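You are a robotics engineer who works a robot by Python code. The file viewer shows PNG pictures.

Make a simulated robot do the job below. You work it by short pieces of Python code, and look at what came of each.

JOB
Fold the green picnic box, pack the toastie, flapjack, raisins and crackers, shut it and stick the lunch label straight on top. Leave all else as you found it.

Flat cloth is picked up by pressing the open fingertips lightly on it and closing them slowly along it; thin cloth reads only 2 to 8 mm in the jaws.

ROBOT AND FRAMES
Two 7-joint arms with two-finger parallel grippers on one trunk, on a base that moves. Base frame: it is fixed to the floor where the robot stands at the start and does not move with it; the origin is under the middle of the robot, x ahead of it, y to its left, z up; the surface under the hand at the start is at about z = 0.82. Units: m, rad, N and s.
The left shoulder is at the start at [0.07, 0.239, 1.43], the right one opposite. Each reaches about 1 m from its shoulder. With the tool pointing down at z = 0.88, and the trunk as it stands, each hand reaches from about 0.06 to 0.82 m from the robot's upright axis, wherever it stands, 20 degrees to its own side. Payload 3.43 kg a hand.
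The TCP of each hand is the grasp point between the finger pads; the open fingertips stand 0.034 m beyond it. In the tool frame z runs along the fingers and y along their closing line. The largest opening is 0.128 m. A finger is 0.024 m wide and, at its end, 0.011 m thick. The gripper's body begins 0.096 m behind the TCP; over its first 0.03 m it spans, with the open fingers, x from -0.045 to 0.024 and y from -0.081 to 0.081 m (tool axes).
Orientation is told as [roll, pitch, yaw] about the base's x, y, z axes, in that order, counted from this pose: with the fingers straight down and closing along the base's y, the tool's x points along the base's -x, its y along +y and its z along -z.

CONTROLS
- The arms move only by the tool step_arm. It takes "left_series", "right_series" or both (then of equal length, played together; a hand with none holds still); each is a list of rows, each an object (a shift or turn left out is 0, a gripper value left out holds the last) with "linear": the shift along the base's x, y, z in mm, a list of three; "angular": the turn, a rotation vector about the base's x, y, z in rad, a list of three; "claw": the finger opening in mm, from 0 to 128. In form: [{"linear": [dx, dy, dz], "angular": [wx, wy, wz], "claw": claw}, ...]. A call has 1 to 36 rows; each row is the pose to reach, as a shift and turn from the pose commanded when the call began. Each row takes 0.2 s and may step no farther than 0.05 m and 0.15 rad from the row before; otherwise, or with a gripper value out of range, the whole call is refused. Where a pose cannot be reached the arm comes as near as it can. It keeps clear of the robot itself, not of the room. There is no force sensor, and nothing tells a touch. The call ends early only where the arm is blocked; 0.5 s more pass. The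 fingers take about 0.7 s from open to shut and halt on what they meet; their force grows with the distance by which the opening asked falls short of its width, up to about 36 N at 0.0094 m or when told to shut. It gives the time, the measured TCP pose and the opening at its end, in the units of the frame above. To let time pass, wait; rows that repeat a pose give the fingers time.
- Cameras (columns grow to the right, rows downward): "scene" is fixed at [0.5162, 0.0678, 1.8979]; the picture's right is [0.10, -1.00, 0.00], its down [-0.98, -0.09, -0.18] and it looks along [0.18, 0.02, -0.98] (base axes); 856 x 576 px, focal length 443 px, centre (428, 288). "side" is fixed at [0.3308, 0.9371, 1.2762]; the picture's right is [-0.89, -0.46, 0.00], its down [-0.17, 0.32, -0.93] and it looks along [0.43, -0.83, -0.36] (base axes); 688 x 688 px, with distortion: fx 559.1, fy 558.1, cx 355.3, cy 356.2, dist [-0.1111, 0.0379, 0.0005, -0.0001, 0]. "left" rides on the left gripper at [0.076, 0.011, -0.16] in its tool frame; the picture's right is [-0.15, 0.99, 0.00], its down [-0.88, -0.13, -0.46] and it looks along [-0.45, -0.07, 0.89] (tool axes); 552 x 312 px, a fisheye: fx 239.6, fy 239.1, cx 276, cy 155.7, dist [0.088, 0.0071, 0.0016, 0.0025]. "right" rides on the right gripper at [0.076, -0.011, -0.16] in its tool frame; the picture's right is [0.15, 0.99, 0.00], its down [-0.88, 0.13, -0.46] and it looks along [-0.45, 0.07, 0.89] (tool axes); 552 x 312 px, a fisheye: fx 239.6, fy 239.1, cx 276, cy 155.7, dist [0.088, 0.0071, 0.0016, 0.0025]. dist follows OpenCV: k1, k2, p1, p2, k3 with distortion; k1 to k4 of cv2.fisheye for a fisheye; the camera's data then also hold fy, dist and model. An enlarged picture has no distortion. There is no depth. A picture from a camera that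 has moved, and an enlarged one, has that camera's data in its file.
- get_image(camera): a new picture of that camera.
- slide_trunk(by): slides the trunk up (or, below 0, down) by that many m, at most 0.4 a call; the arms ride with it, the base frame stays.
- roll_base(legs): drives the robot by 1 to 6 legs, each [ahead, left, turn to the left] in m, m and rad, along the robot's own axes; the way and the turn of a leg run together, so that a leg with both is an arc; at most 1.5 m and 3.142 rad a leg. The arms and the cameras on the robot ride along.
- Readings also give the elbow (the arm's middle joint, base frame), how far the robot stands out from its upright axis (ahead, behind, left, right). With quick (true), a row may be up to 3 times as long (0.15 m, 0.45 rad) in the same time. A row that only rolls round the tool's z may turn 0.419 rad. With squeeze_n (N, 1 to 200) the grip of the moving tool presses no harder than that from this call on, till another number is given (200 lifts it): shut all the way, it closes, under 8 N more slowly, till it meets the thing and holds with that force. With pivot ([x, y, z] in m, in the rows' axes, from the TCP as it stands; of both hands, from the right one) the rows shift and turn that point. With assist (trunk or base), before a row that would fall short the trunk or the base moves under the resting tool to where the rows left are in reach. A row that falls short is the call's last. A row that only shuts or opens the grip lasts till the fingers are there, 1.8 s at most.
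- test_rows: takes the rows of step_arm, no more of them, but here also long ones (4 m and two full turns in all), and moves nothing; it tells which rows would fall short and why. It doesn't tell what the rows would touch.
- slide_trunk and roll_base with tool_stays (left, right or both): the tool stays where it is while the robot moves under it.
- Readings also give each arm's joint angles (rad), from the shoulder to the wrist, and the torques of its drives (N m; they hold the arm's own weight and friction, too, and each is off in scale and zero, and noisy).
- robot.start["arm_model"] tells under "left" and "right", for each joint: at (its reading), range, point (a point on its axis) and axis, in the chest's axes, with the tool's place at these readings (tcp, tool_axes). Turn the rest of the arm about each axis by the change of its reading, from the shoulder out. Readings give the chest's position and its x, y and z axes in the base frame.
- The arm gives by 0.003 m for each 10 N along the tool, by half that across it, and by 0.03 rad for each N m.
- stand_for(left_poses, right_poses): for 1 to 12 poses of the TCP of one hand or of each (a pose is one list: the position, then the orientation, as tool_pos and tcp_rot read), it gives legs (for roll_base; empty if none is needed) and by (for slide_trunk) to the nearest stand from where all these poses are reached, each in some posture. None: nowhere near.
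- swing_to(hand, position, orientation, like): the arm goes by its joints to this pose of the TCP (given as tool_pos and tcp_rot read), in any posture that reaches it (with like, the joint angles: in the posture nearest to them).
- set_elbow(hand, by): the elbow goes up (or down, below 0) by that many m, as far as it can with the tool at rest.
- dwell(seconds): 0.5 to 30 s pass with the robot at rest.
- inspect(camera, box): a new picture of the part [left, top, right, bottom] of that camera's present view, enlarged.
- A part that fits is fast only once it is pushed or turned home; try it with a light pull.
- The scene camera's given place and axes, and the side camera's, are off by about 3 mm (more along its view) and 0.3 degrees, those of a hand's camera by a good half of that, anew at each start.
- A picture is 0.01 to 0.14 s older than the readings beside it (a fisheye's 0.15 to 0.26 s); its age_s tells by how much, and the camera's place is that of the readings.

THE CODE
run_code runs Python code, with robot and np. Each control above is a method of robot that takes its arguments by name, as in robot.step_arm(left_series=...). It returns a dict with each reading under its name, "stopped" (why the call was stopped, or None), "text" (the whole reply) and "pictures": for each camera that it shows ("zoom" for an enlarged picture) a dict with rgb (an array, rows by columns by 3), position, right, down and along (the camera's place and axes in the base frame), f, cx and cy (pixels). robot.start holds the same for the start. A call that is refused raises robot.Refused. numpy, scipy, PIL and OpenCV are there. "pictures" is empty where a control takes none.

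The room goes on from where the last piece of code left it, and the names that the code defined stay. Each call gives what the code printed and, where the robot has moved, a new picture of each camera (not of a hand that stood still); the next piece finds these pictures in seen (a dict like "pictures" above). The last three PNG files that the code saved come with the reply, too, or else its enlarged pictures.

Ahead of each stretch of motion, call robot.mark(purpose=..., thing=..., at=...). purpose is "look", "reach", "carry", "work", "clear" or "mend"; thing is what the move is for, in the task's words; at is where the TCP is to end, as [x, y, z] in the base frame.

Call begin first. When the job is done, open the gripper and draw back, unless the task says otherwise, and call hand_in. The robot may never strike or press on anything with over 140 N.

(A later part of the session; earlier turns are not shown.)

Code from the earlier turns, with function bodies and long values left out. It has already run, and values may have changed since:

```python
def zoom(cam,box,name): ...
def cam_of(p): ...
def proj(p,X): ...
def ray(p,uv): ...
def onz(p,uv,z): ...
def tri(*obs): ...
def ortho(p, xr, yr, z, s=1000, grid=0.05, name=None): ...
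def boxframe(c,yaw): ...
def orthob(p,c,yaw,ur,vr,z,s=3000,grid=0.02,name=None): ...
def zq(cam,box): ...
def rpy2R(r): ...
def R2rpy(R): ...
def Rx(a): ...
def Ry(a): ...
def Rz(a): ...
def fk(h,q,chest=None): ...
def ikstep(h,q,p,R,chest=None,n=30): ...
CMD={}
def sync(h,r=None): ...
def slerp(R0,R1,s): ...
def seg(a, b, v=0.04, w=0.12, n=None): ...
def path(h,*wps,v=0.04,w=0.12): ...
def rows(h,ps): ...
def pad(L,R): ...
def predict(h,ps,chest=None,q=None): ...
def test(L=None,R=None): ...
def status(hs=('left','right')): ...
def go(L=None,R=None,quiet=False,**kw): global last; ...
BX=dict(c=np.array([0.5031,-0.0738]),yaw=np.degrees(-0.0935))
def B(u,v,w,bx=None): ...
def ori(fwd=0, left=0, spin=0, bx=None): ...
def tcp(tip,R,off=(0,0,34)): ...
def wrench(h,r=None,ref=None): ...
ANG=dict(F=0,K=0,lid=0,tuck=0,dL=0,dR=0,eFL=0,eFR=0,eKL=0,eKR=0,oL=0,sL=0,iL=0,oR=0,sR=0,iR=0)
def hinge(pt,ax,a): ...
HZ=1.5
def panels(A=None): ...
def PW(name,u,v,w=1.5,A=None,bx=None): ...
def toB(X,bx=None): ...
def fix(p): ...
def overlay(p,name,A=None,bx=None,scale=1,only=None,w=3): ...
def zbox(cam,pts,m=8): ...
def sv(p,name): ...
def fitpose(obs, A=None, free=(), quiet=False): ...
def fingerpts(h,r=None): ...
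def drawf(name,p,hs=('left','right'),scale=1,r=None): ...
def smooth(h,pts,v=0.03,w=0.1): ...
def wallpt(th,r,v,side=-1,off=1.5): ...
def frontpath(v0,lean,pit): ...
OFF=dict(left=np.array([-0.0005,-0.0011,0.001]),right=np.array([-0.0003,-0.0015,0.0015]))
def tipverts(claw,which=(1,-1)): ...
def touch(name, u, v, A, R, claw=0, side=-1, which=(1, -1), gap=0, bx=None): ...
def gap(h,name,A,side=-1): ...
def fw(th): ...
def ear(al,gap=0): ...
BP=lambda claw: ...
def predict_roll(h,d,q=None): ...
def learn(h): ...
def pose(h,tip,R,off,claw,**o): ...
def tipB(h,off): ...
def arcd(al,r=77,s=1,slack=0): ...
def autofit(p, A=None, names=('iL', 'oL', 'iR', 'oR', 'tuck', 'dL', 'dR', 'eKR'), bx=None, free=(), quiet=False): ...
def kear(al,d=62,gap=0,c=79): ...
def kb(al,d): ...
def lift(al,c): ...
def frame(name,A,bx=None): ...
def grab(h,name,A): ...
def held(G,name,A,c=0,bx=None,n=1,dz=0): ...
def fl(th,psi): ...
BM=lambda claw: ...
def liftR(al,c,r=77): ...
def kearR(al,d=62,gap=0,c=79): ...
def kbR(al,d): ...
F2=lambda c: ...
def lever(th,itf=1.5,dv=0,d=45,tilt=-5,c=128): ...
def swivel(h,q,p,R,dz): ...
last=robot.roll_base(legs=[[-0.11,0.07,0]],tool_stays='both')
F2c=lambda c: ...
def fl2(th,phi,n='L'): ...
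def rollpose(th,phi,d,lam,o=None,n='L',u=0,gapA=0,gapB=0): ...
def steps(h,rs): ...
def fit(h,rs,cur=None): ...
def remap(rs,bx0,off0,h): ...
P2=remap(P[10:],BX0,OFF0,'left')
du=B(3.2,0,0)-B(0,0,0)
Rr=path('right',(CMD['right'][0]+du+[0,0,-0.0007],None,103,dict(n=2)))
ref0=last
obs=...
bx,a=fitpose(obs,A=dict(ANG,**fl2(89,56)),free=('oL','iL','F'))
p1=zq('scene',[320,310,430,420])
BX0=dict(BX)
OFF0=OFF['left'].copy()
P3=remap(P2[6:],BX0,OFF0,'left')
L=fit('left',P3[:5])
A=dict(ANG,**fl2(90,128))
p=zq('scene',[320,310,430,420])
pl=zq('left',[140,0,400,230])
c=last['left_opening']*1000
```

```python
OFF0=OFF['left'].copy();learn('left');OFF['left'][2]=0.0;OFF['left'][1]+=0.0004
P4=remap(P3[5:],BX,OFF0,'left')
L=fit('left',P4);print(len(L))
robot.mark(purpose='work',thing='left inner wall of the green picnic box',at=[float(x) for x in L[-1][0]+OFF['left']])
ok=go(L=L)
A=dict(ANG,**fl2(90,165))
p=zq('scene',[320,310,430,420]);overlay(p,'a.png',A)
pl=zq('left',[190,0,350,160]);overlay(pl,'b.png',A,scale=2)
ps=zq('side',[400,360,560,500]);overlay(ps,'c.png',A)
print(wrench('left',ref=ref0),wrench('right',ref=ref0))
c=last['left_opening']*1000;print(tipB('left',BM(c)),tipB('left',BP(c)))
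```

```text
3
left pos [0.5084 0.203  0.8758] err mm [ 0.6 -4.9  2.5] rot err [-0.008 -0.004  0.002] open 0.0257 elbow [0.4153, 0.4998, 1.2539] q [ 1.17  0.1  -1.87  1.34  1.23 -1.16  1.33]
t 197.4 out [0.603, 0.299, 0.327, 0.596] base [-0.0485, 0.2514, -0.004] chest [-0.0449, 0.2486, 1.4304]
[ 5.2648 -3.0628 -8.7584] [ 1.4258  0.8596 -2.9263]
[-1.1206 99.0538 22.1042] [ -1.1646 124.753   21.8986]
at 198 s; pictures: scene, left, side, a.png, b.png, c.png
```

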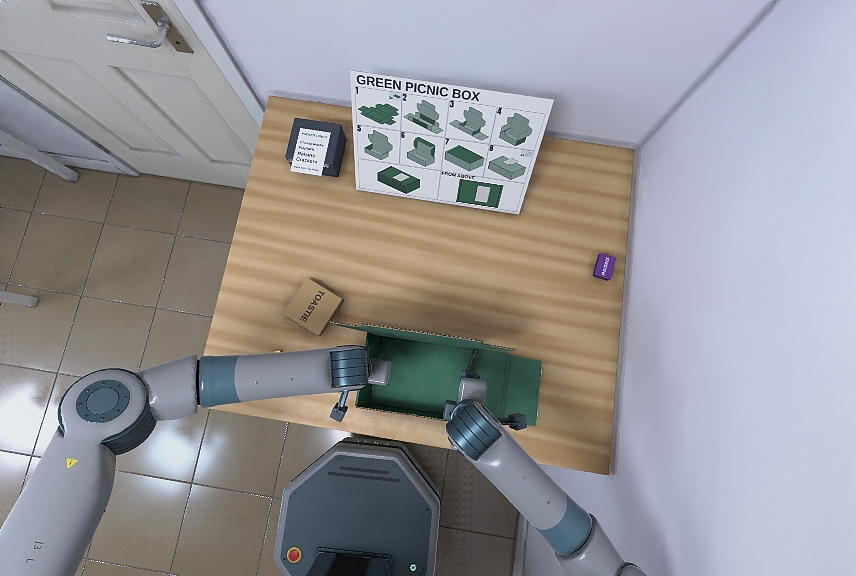

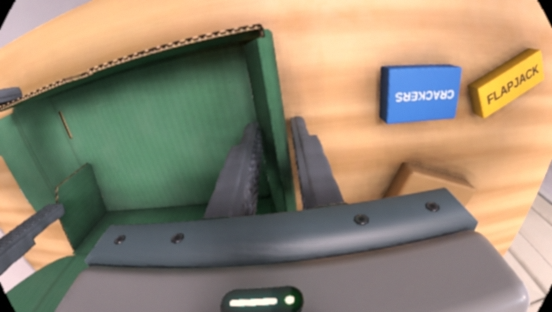

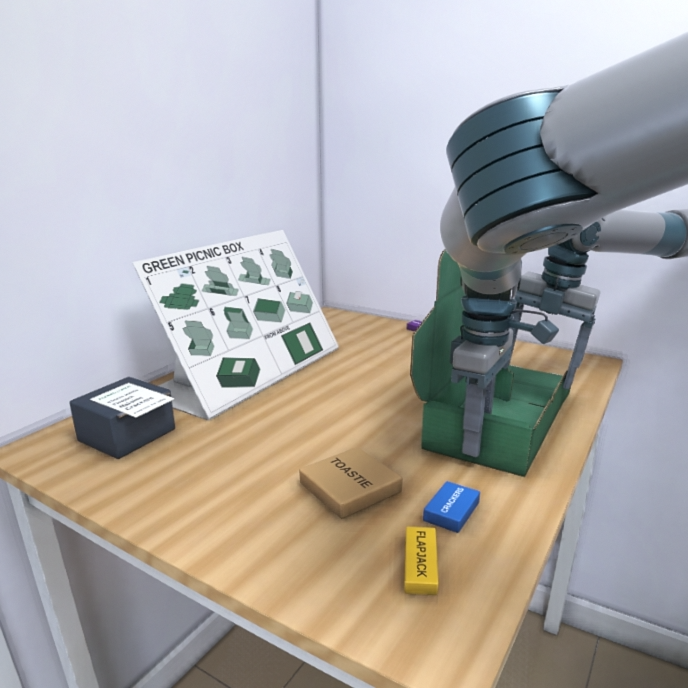

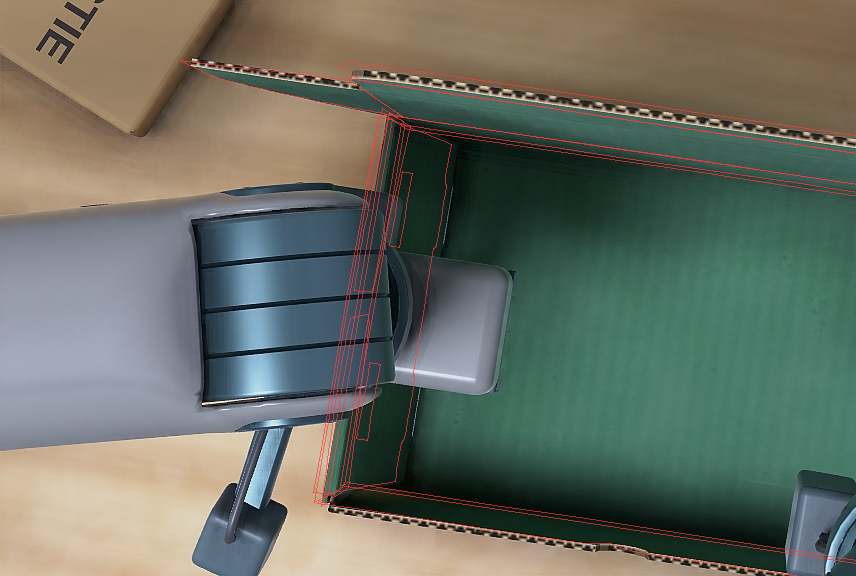

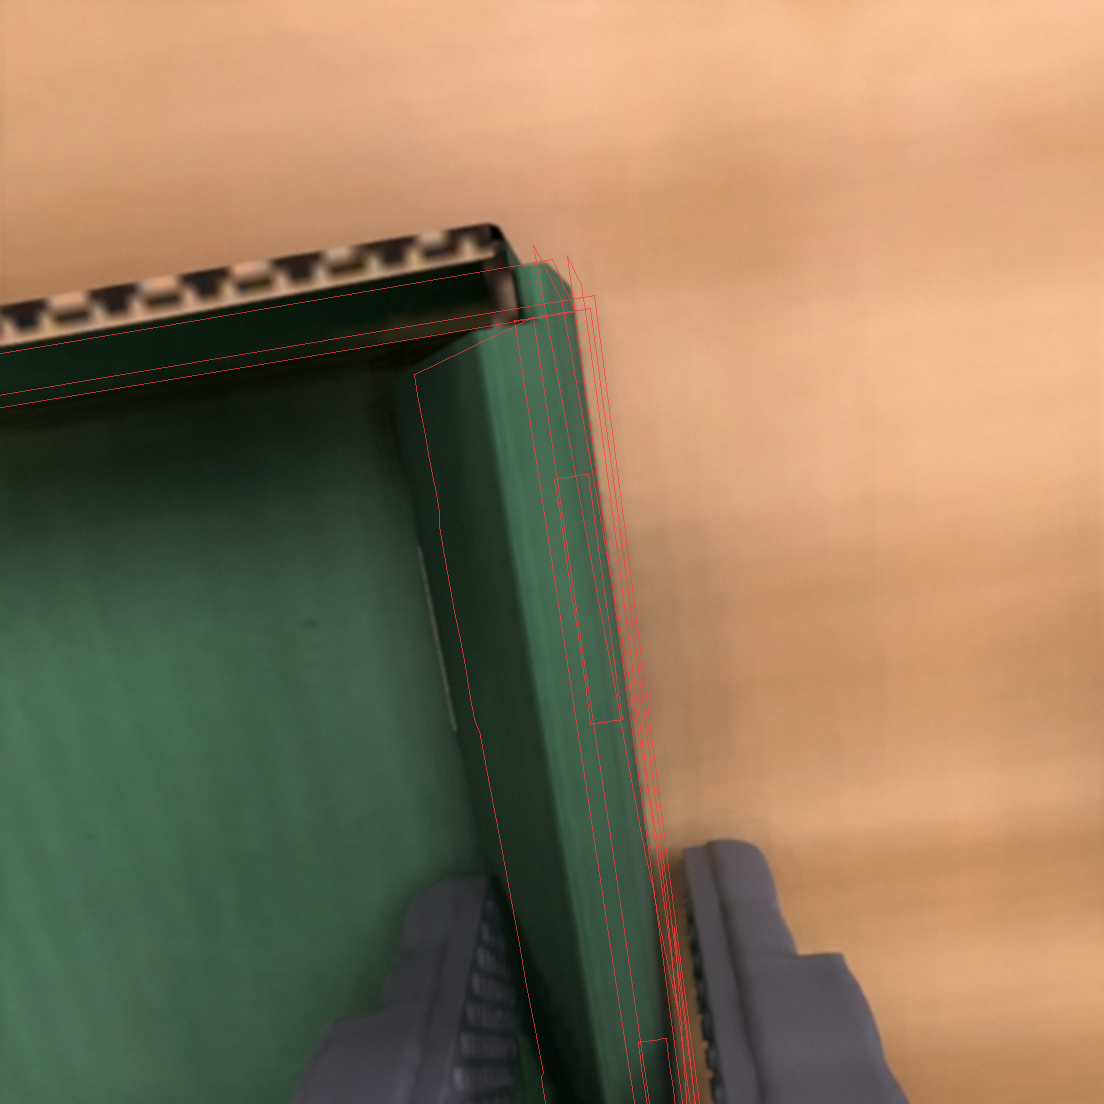

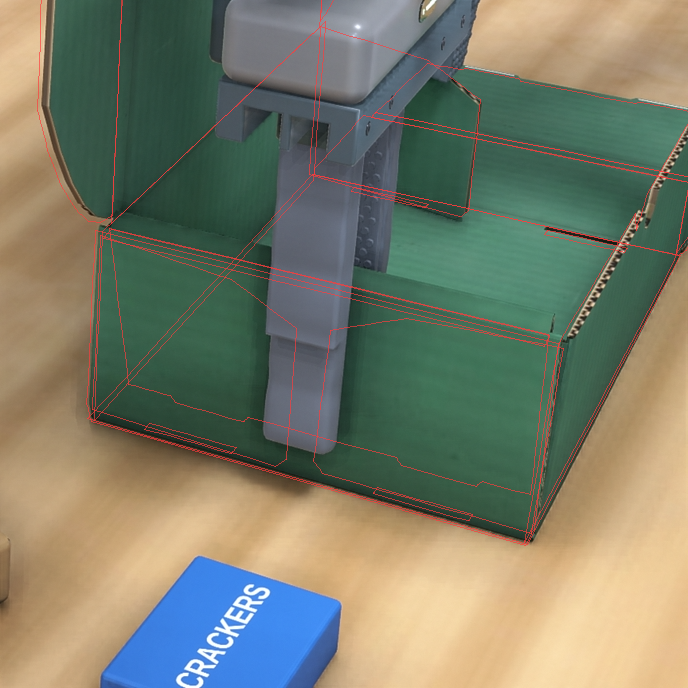

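```python
BX['c']=B(-0.5,-3.2,0)[:2]
dv=lambda v,w=0,u=0:B(u,v,w)-B(0,0,0)
p0=CMD['left'][0].copy()
L=path('left',(p0+dv(3.2),None,20,dict(n=1)),(p0+dv(6.0,0.5),None,14,dict(n=1)),(p0+dv(8.3,1),None,7,dict(n=1)),(p0+dv(8.6,1),None,0,dict(n=1)),(p0+dv(8.6,1),None,0,dict(n=1)))
robot.mark(purpose='work',thing='left inner wall and its tabs',at=[float(x) for x in L[-1][0]+OFF['left']])
ok=go(L=L)
print(last['text'])
A=dict(ANG,**fl2(90,180))
p=zq('scene',[320,310,430,420]);sv(p,'a.png')
pl=zq('left',[190,0,350,160]);overlay(pl,'b.png',A,scale=2)
ps=zq('side',[400,360,560,500]);overlay(ps,'c.png',A)
print(wrench('left',ref=ref0),wrench('right',ref=ref0))
c=last['left_opening']*1000;print(tipB('left',BM(c)),tipB('left',BP(c)))
```

```text
left pos [0.5099 0.214  0.8739] err mm [ 1.7 -2.5 -0.4] rot err [ 0.005 -0.003  0.005] open 0.008 elbow [0.4144, 0.5081, 1.2536] q [ 1.17  0.11 -1.87  1.35  1.22 -1.17  1.33]
t 200.1 out [0.604, 0.299, 0.334, 0.596] base [-0.0485, 0.2515, -0.002] chest [-0.0428, 0.2492, 1.4315]
clock: 200.1
left_tool_pos: [0.5099, 0.214, 0.8739]
left_tcp_rot: [0.005, -0.003, -0.045]
left_opening: 0.008
left_joint angles: [1.171, 0.113, -1.873, 1.349, 1.22, -1.168, 1.328]
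left_joint torques: [21.67, 2.01, 6.81, 2.75, -0.42, -0.3, 0.02]
left_elbow: [0.4144, 0.5081, 1.2536]
right_tool_pos: [0.4616, -0.0198, 0.9179]
right_tcp_rot: [-0.125, 0.001, 1.502]
right_opening: 0.1035
right_joint angles: [0.475, 0.737, -0.857, 1.937, 0.728, -1.59, -0.634]
right_joint torques: [15.2, 11.41, 5.89, 3.97, 0.31, -0.2, -0.12]
right_elbow: [0.1925, -0.2588, 1.1425]
left joints allow a turn about the tool's z of: [4.363, -1.745]
trunk travel left (down, up): [-0.91, 0.03]
robot x, y, heading: [-0.0485, 0.2515, -0.002]
stands out: [0.604, 0.299, 0.334, 0.596]
chest position: [-0.0428, 0.2492, 1.4315]
chest axes: [[1.0, -0.0024, -0.0033], [0.0024, 1.0, 0.0012], [0.0033, -0.0012, 1.0]]
[ 3.9959 -4.3401 -0.382 ] [ 1.1412 -1.1643 -1.6877]
[  0.2923 122.6067  20.0806] [  0.2543 130.6065  20.1206]
at 200 s; pictures: scene, left, side, a.png, b.png, c.png
```

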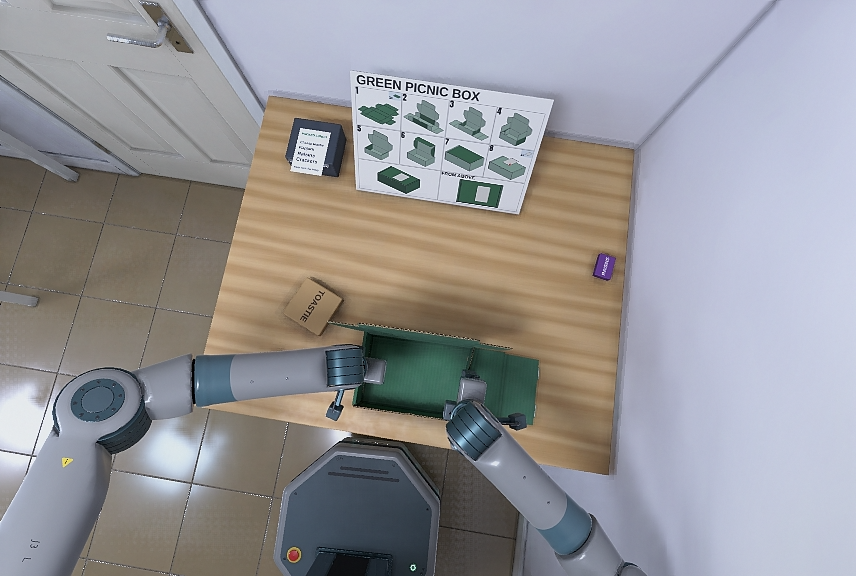

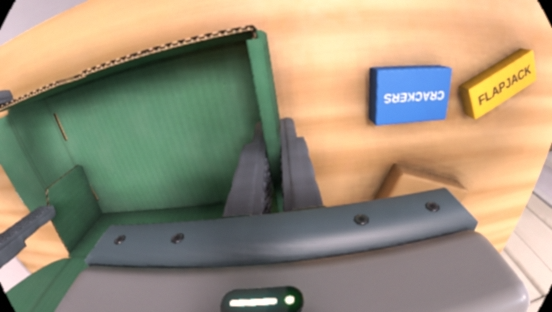

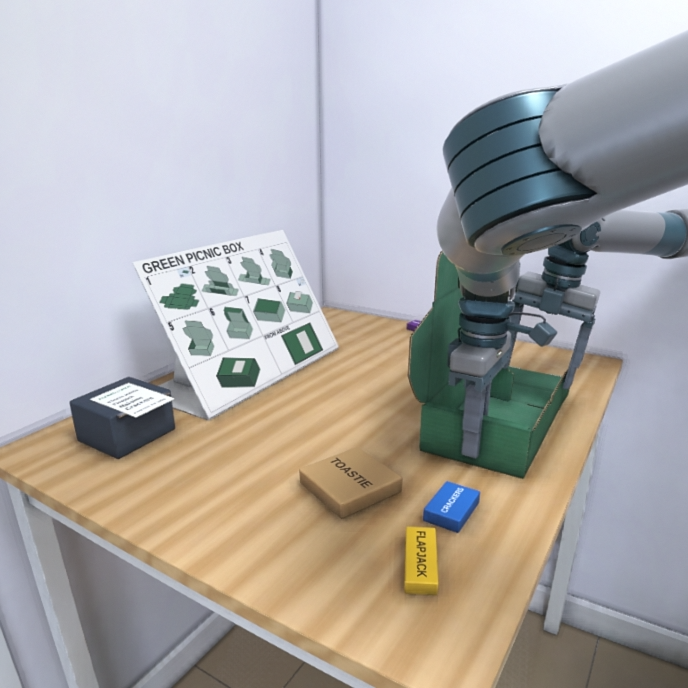

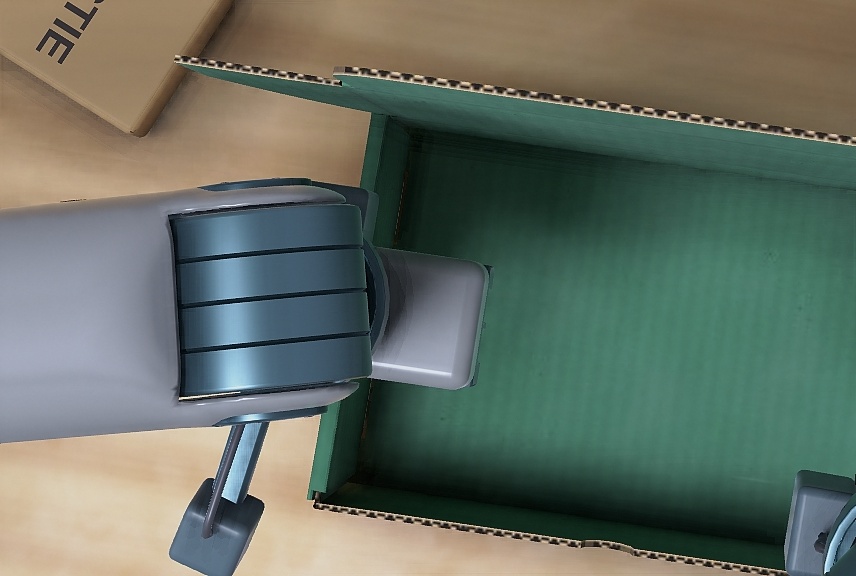

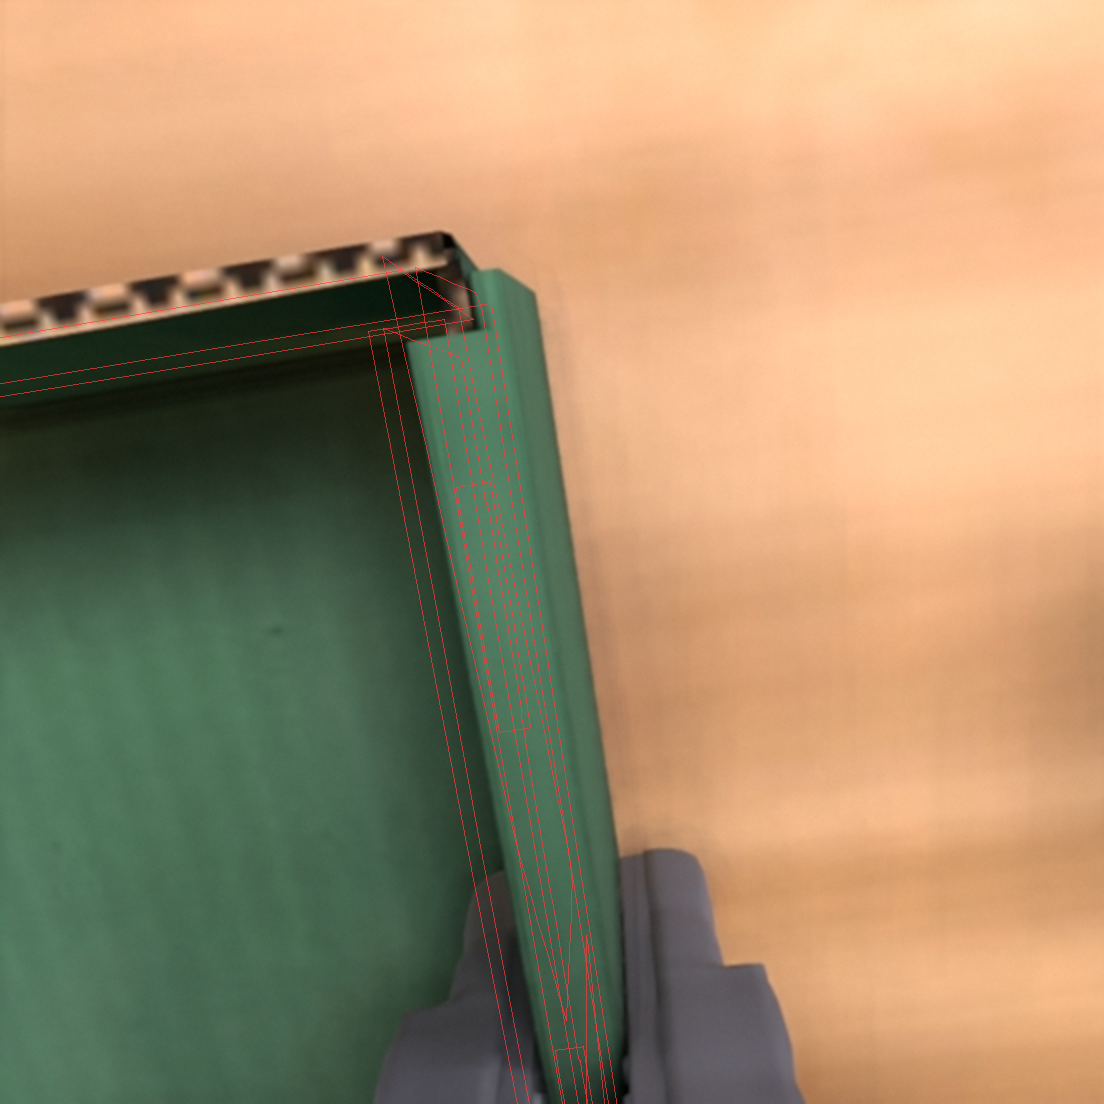

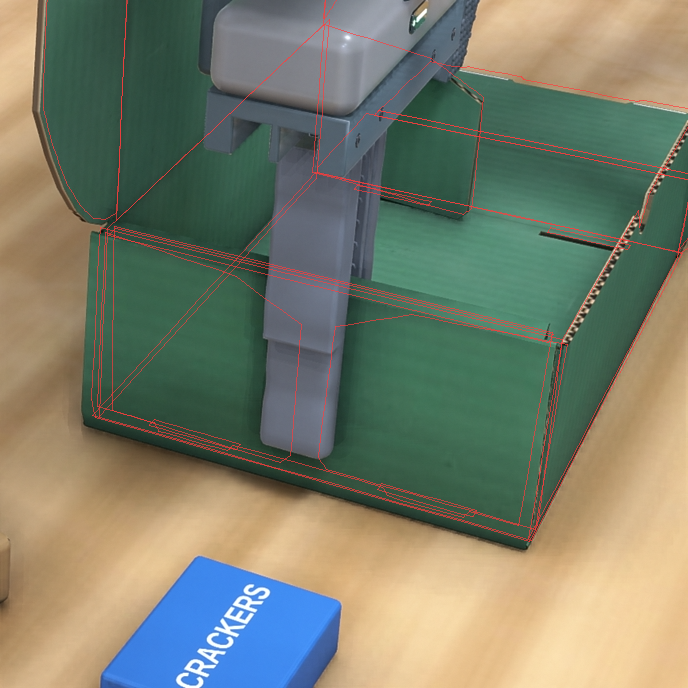

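```python
p=zq('scene',[350,328,400,364]);sv(p,'a.png')
p_=zq('scene',[345,380,395,416]);sv(p_,'b.png')
ps=zq('side',[500,410,550,480]);sv(ps,'c.png')
```

```text
at 200 s; pictures: a.png, b.png, c.png
```

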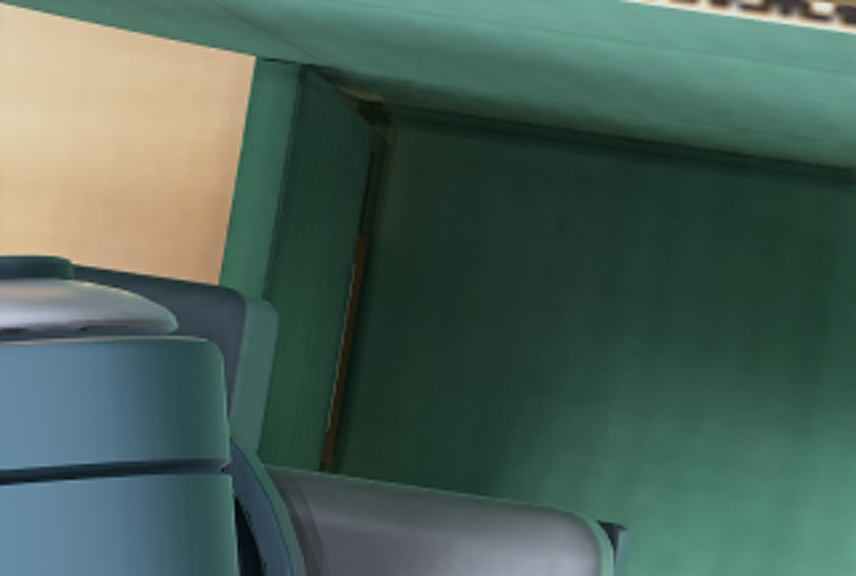

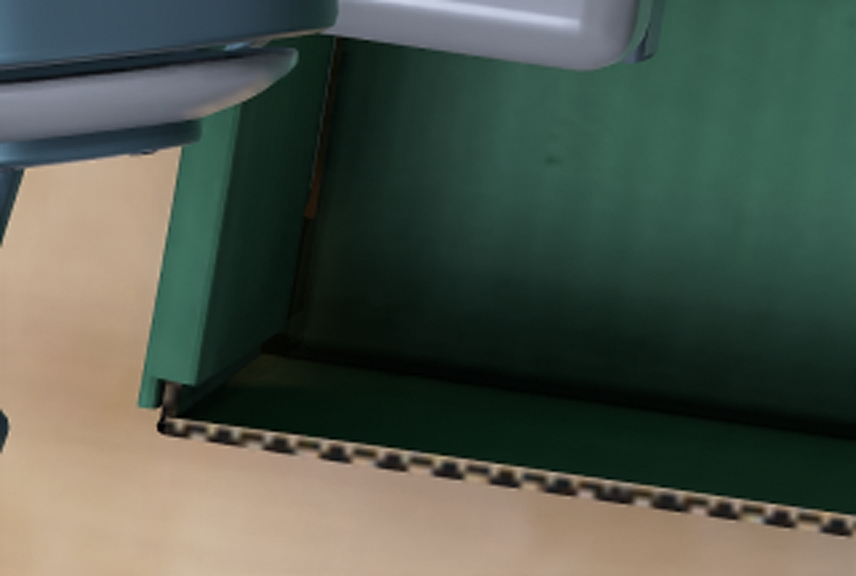

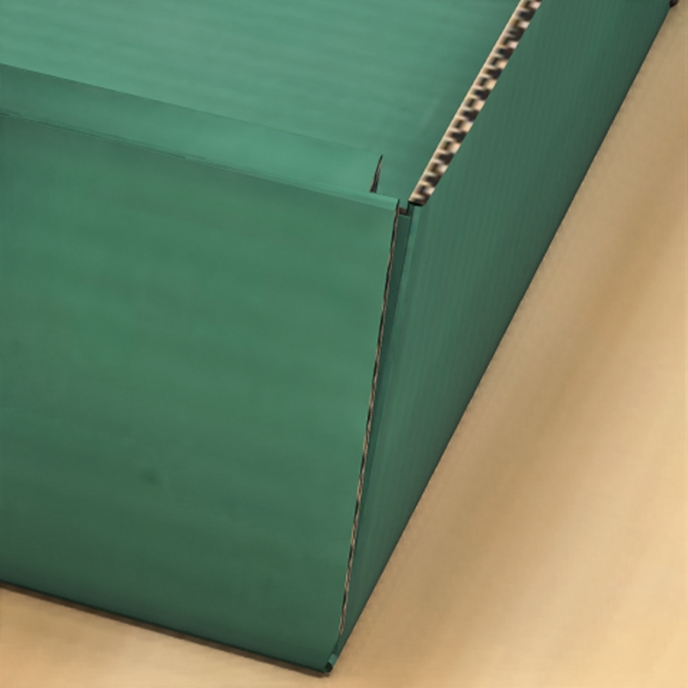

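```python
ps2=zq('side',[400,360,560,500])
A=dict(ANG,oL=90,sL=70,iL=110,F=88)
obs=[(ps,'oL',-83,204.7,0,399,203),(ps,'oL',-81,126,0,328,670),(ps,'sL',-79,211.2,0,381,157),(ps,'sL',-79,204.7,0,373,191),(ps2,'oL',83,204.7,0,91,233),(ps2,'oL',83,133,0,83,412),
 (p_,'oL',-83,204.7,0,140,404),(p_,'sL',-79,211.2,0,195,385),(p,'oL',83,204.7,0,256,57),(ps,'F',-160,123.2,1.5,417,203)]
bx,a=fitpose(obs,A=A,free=('oL','sL','F'))
a['iL']=270-a['oL']-a['sL']
overlay(ps,'c.png',a,bx,only=('oL','sL','iL','F'));overlay(p,'a.png',a,bx,only=('iL','slotL1','base','sL'))
print(HZ, toB(PW('iL',40,290.3,1.5,a,bx),bx))
```

```text
{'c': array([0.5054, 0.0916]), 'yaw': np.float64(-2.2092765591355725)} {'oL': np.float64(90.3), 'sL': np.float64(66.5), 'F': np.float64(87.8)} res [0.9 0.7 0.6 0.  0.9 1.1 1.5 1.2 2.4 0. ]
1.5 [ 40.     119.6157   3.6634]
at 200 s; pictures: c.png, a.png
```

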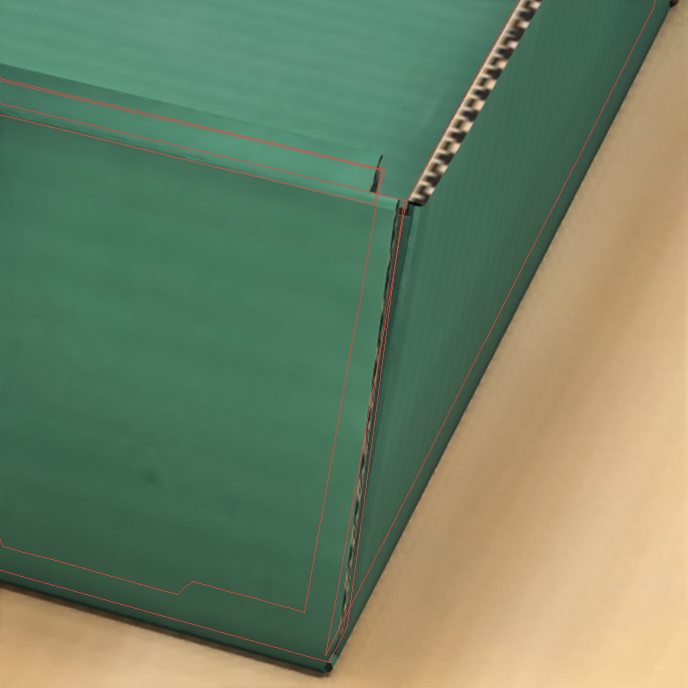

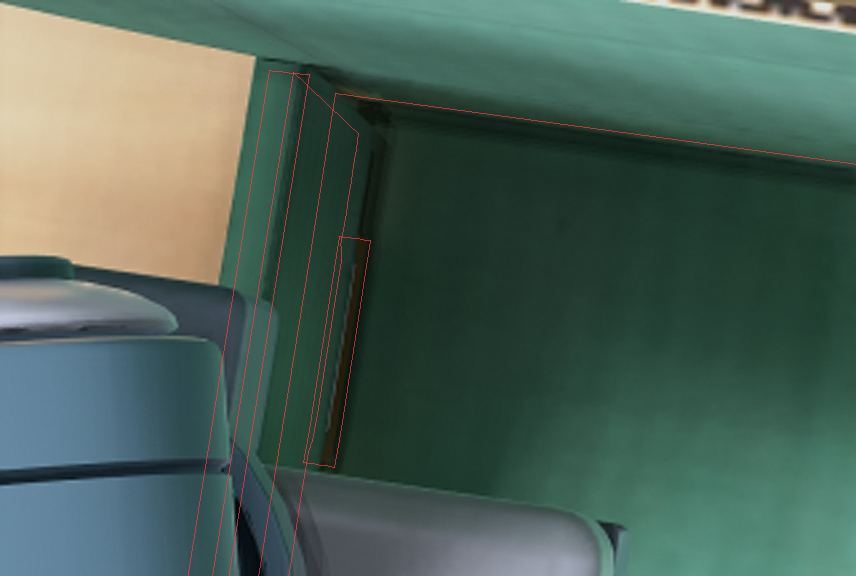

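```python
BX.update(bx)
ref1=last
p0=CMD['left'][0].copy()
L=path('left',(p0+dv(0,-3),None,0,dict(n=1)),(p0+dv(0,-11),None,0,dict(n=3)))
robot.mark(purpose='work',thing='left inner wall and its tabs',at=[float(x) for x in L[-1][0]+OFF['left']+[0,0,0.006]])
ok=go(L=L,squeeze_n=14)
print(last['text'][:200]);status(['right'])
print(wrench('left',ref=ref1),wrench('right',ref=ref1))
c=last['left_opening']*1000;print(tipB('left',BM(c)),tipB('left',BP(c)))
p=zq('scene',[350,328,400,364]);sv(p,'a.png')
p_=zq('scene',[345,380,395,416]);sv(p_,'b.png')
ps=zq('side',[500,410,550,480]);sv(ps,'c.png')
```

```text
left pos [0.5098 0.214  0.8736] err mm [ 1.6 -2.5 10.3] rot err [ 0.004 -0.003  0.005] open 0.0081 elbow [0.4181, 0.5064, 1.2575] q [ 1.18  0.11 -1.89  1.34  1.24 -1.16  1.33]
t 201.2 out [0.604, 0.299, 0.333, 0.596] base [-0.0485, 0.2516, -0.002] chest [-0.0456, 0.2497, 1.4284]
clock: 201.2
left_tool_pos: [0.5098, 0.214, 0.8736]
left_tcp_rot: [0.004, -0.003, -0.045]
left_opening: 0.0081
left_joint angles: [1.182, 0.11, -1.887, 1.344, 1.237, -1.157, 1.326]
left_joint torques:
right pos [ 0.4615 -0.0181  0.9176] err mm [2.  0.1 3.1] rot err [-0.002 -0.011 -0.   ] open 0.1039 elbow [0.1933, -0.2568, 1.1415] q [ 0.48  0.74 -0.86  1.94  0.73 -1.59 -0.63]
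t 201.2 out [0.604, 0.299, 0.333, 0.596] base [-0.0485, 0.2516, -0.002] chest [-0.0456, 0.2497, 1.4284]
[  5.5191  -6.3902 -26.5065] [ 0.6104  2.9717 -1.4104]
[ -0.2351 118.5509  19.7842] [ -0.1831 126.6507  19.8166]
at 201 s; pictures: scene, side, a.png, b.png, c.png
```

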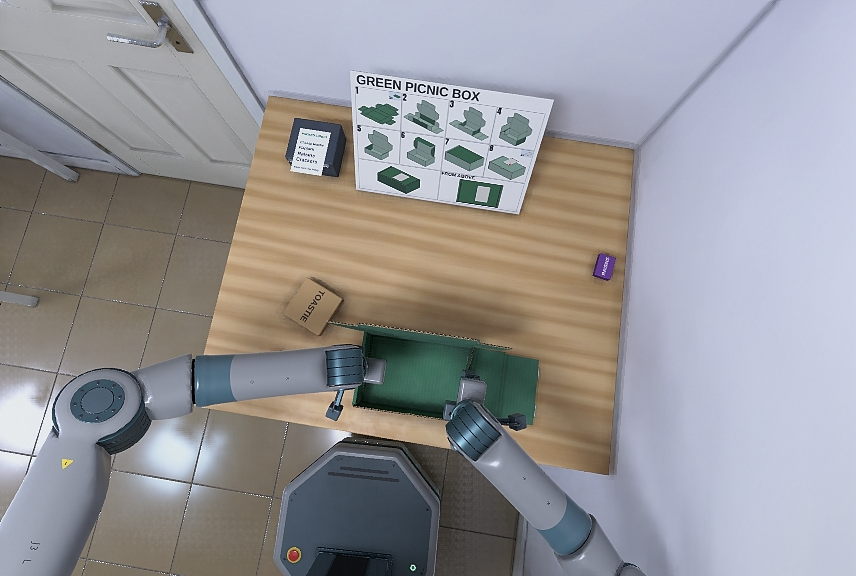

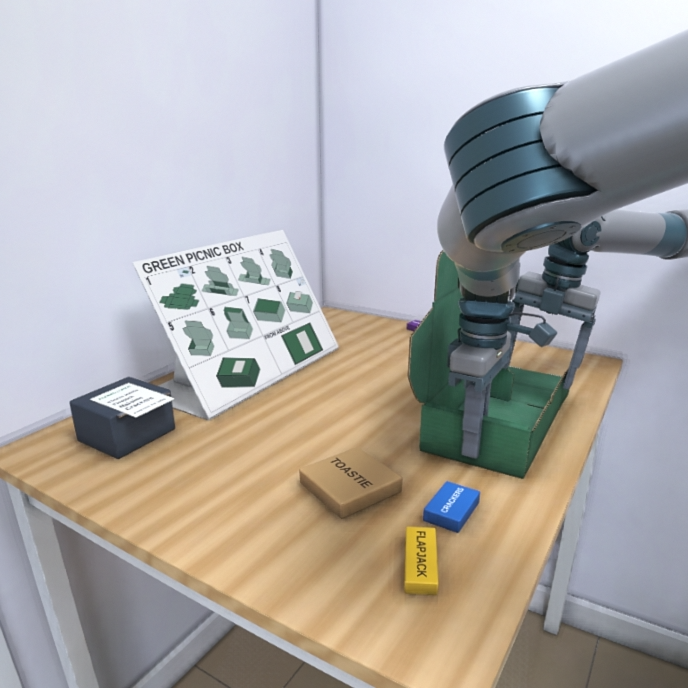

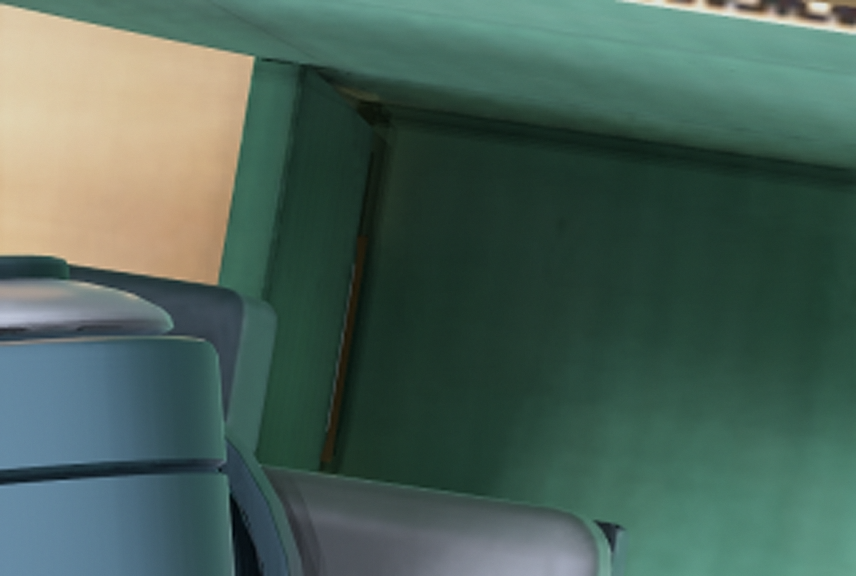

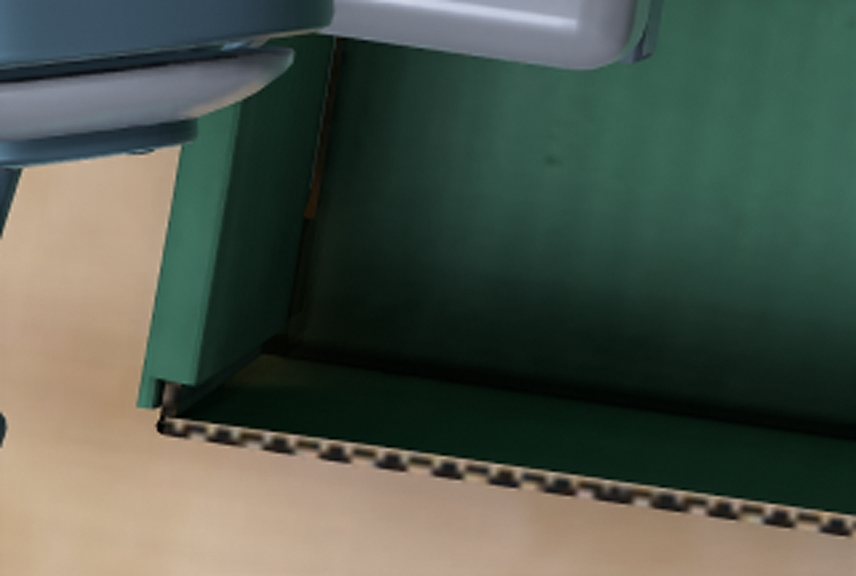

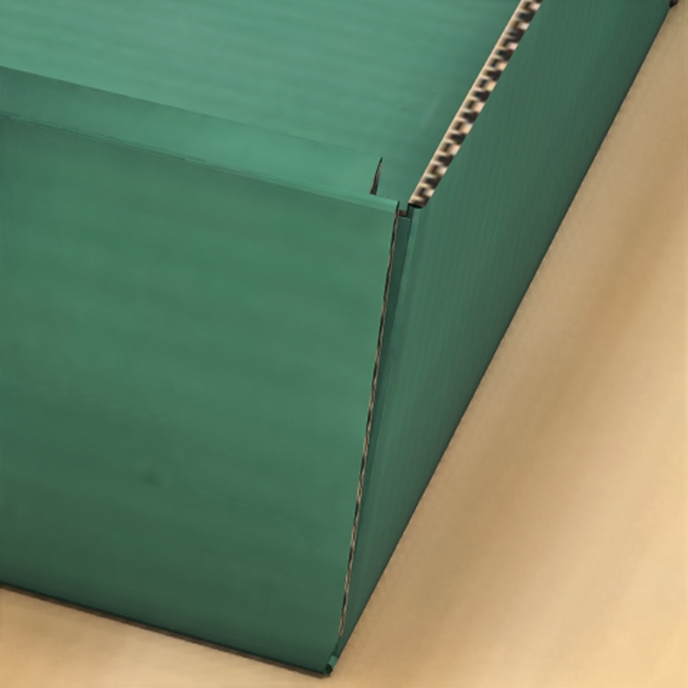

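```python
p0=CMD['left'][0].copy()
L=path('left',(p0+dv(0,-1),None,7,dict(n=1)),(p0+dv(0,-3),None,7,dict(n=2)))
robot.mark(purpose='work',thing='left inner wall and its tabs',at=[0.5098,0.214,0.869])
ok=go(L=L,squeeze_n=200)
status(['right'])
print(wrench('left',ref=ref1),wrench('right',ref=ref1))
c=last['left_opening']*1000;print(tipB('left',BM(c)),tipB('left',BP(c)))
p=zq('scene',[350,328,400,364]);sv(p,'a.png')
p_=zq('scene',[345,380,395,416]);sv(p_,'b.png')
ps=zq('side',[500,410,550,480]);sv(ps,'c.png')
```

```text
left pos [0.5098 0.214  0.8735] err mm [ 1.6 -2.5 13.2] rot err [ 0.004 -0.003  0.005] open 0.0081 elbow [0.4159, 0.508, 1.2557] q [ 1.18  0.11 -1.88  1.34  1.24 -1.16  1.32]
t 201.9 out [0.604, 0.299, 0.333, 0.595] base [-0.0485, 0.2516, -0.002] chest [-0.0471, 0.2496, 1.4284]
right pos [ 0.4612 -0.0181  0.9175] err mm [1.7 0.1 3. ] rot err [-0.002 -0.011 -0.   ] open 0.1039 elbow [0.1933, -0.2568, 1.1415] q [ 0.48  0.74 -0.86  1.93  0.73 -1.59 -0.64]
t 201.9 out [0.604, 0.299, 0.333, 0.595] base [-0.0485, 0.2516, -0.002] chest [-0.0471, 0.2496, 1.4284]
[  7.2846  -7.4928 -32.6672] [ 1.1045  2.3568 -1.8307]
[ -0.2351 118.5509  19.6842] [ -0.1831 126.6507  19.7166]
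at 202 s; pictures: scene, side, a.png, b.png, c.png
```

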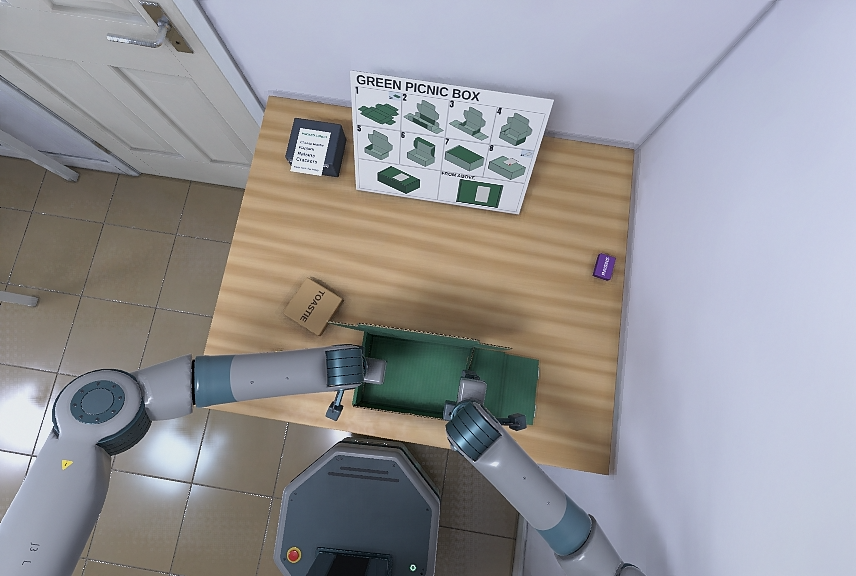

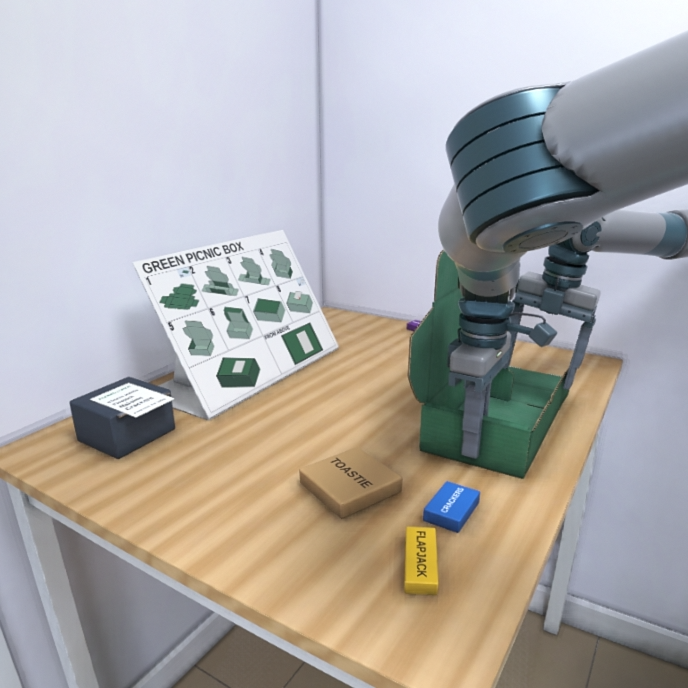

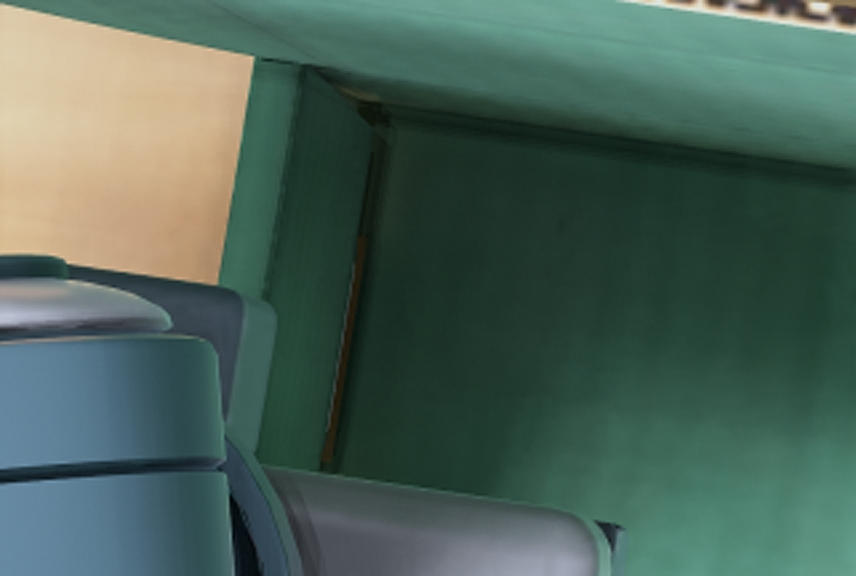

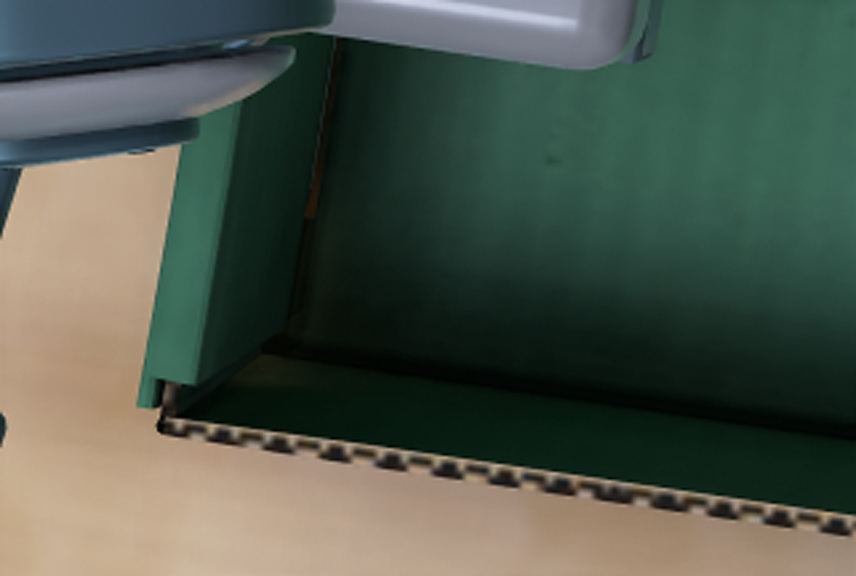

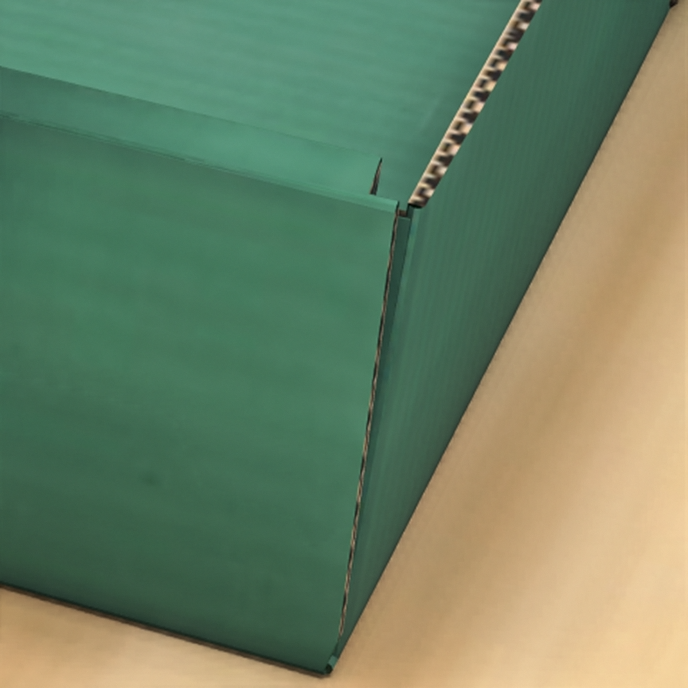

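```python
p0=CMD['left'][0].copy()
L=path('left',(p0+dv(0.3,0.2),None,10.02,dict(n=1)))
robot.mark(purpose='work',thing='left inner wall and its tabs',at=[0.5098,0.214,0.864])
ok=go(L=L)
status(['right'])
print(wrench('left',ref=ref1),wrench('right',ref=ref1))
c=last['left_opening']*1000;print(tipB('left',BM(c)),tipB('left',BP(c)))
p=zq('scene',[350,328,400,364]);sv(p,'a.png')
p_=zq('scene',[345,380,395,416]);sv(p_,'b.png')
ps=zq('side',[500,410,550,480]);sv(ps,'c.png')
```

```text
left pos [0.5077 0.2147 0.8614] err mm [-0.5 -2.1  0.9] rot err [ 0.002 -0.003  0.003] open 0.0104 elbow [0.4112, 0.5051, 1.25] q [ 1.16  0.11 -1.89  1.33  1.22 -1.14  1.32]
t 202.9 out [0.603, 0.299, 0.332, 0.597] base [-0.0484, 0.2515, -0.002] chest [-0.0435, 0.2488, 1.4281]
right pos [ 0.4618 -0.0184  0.9175] err mm [ 2.3 -0.2  3. ] rot err [-0.001 -0.011 -0.   ] open 0.1033 elbow [0.1925, -0.2597, 1.142] q [ 0.48  0.74 -0.86  1.94  0.73 -1.6  -0.63]
t 202.9 out [0.603, 0.299, 0.332, 0.597] base [-0.0484, 0.2515, -0.002] chest [-0.0435, 0.2488, 1.4281]
[-0.036  -0.3123 -1.9719] [-0.1412  1.8897 -0.6646]
[ -2.3787 117.9513   7.5898] [ -2.291  128.351    7.6106]
at 203 s; pictures: scene, left, side, a.png, b.png, c.png
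```

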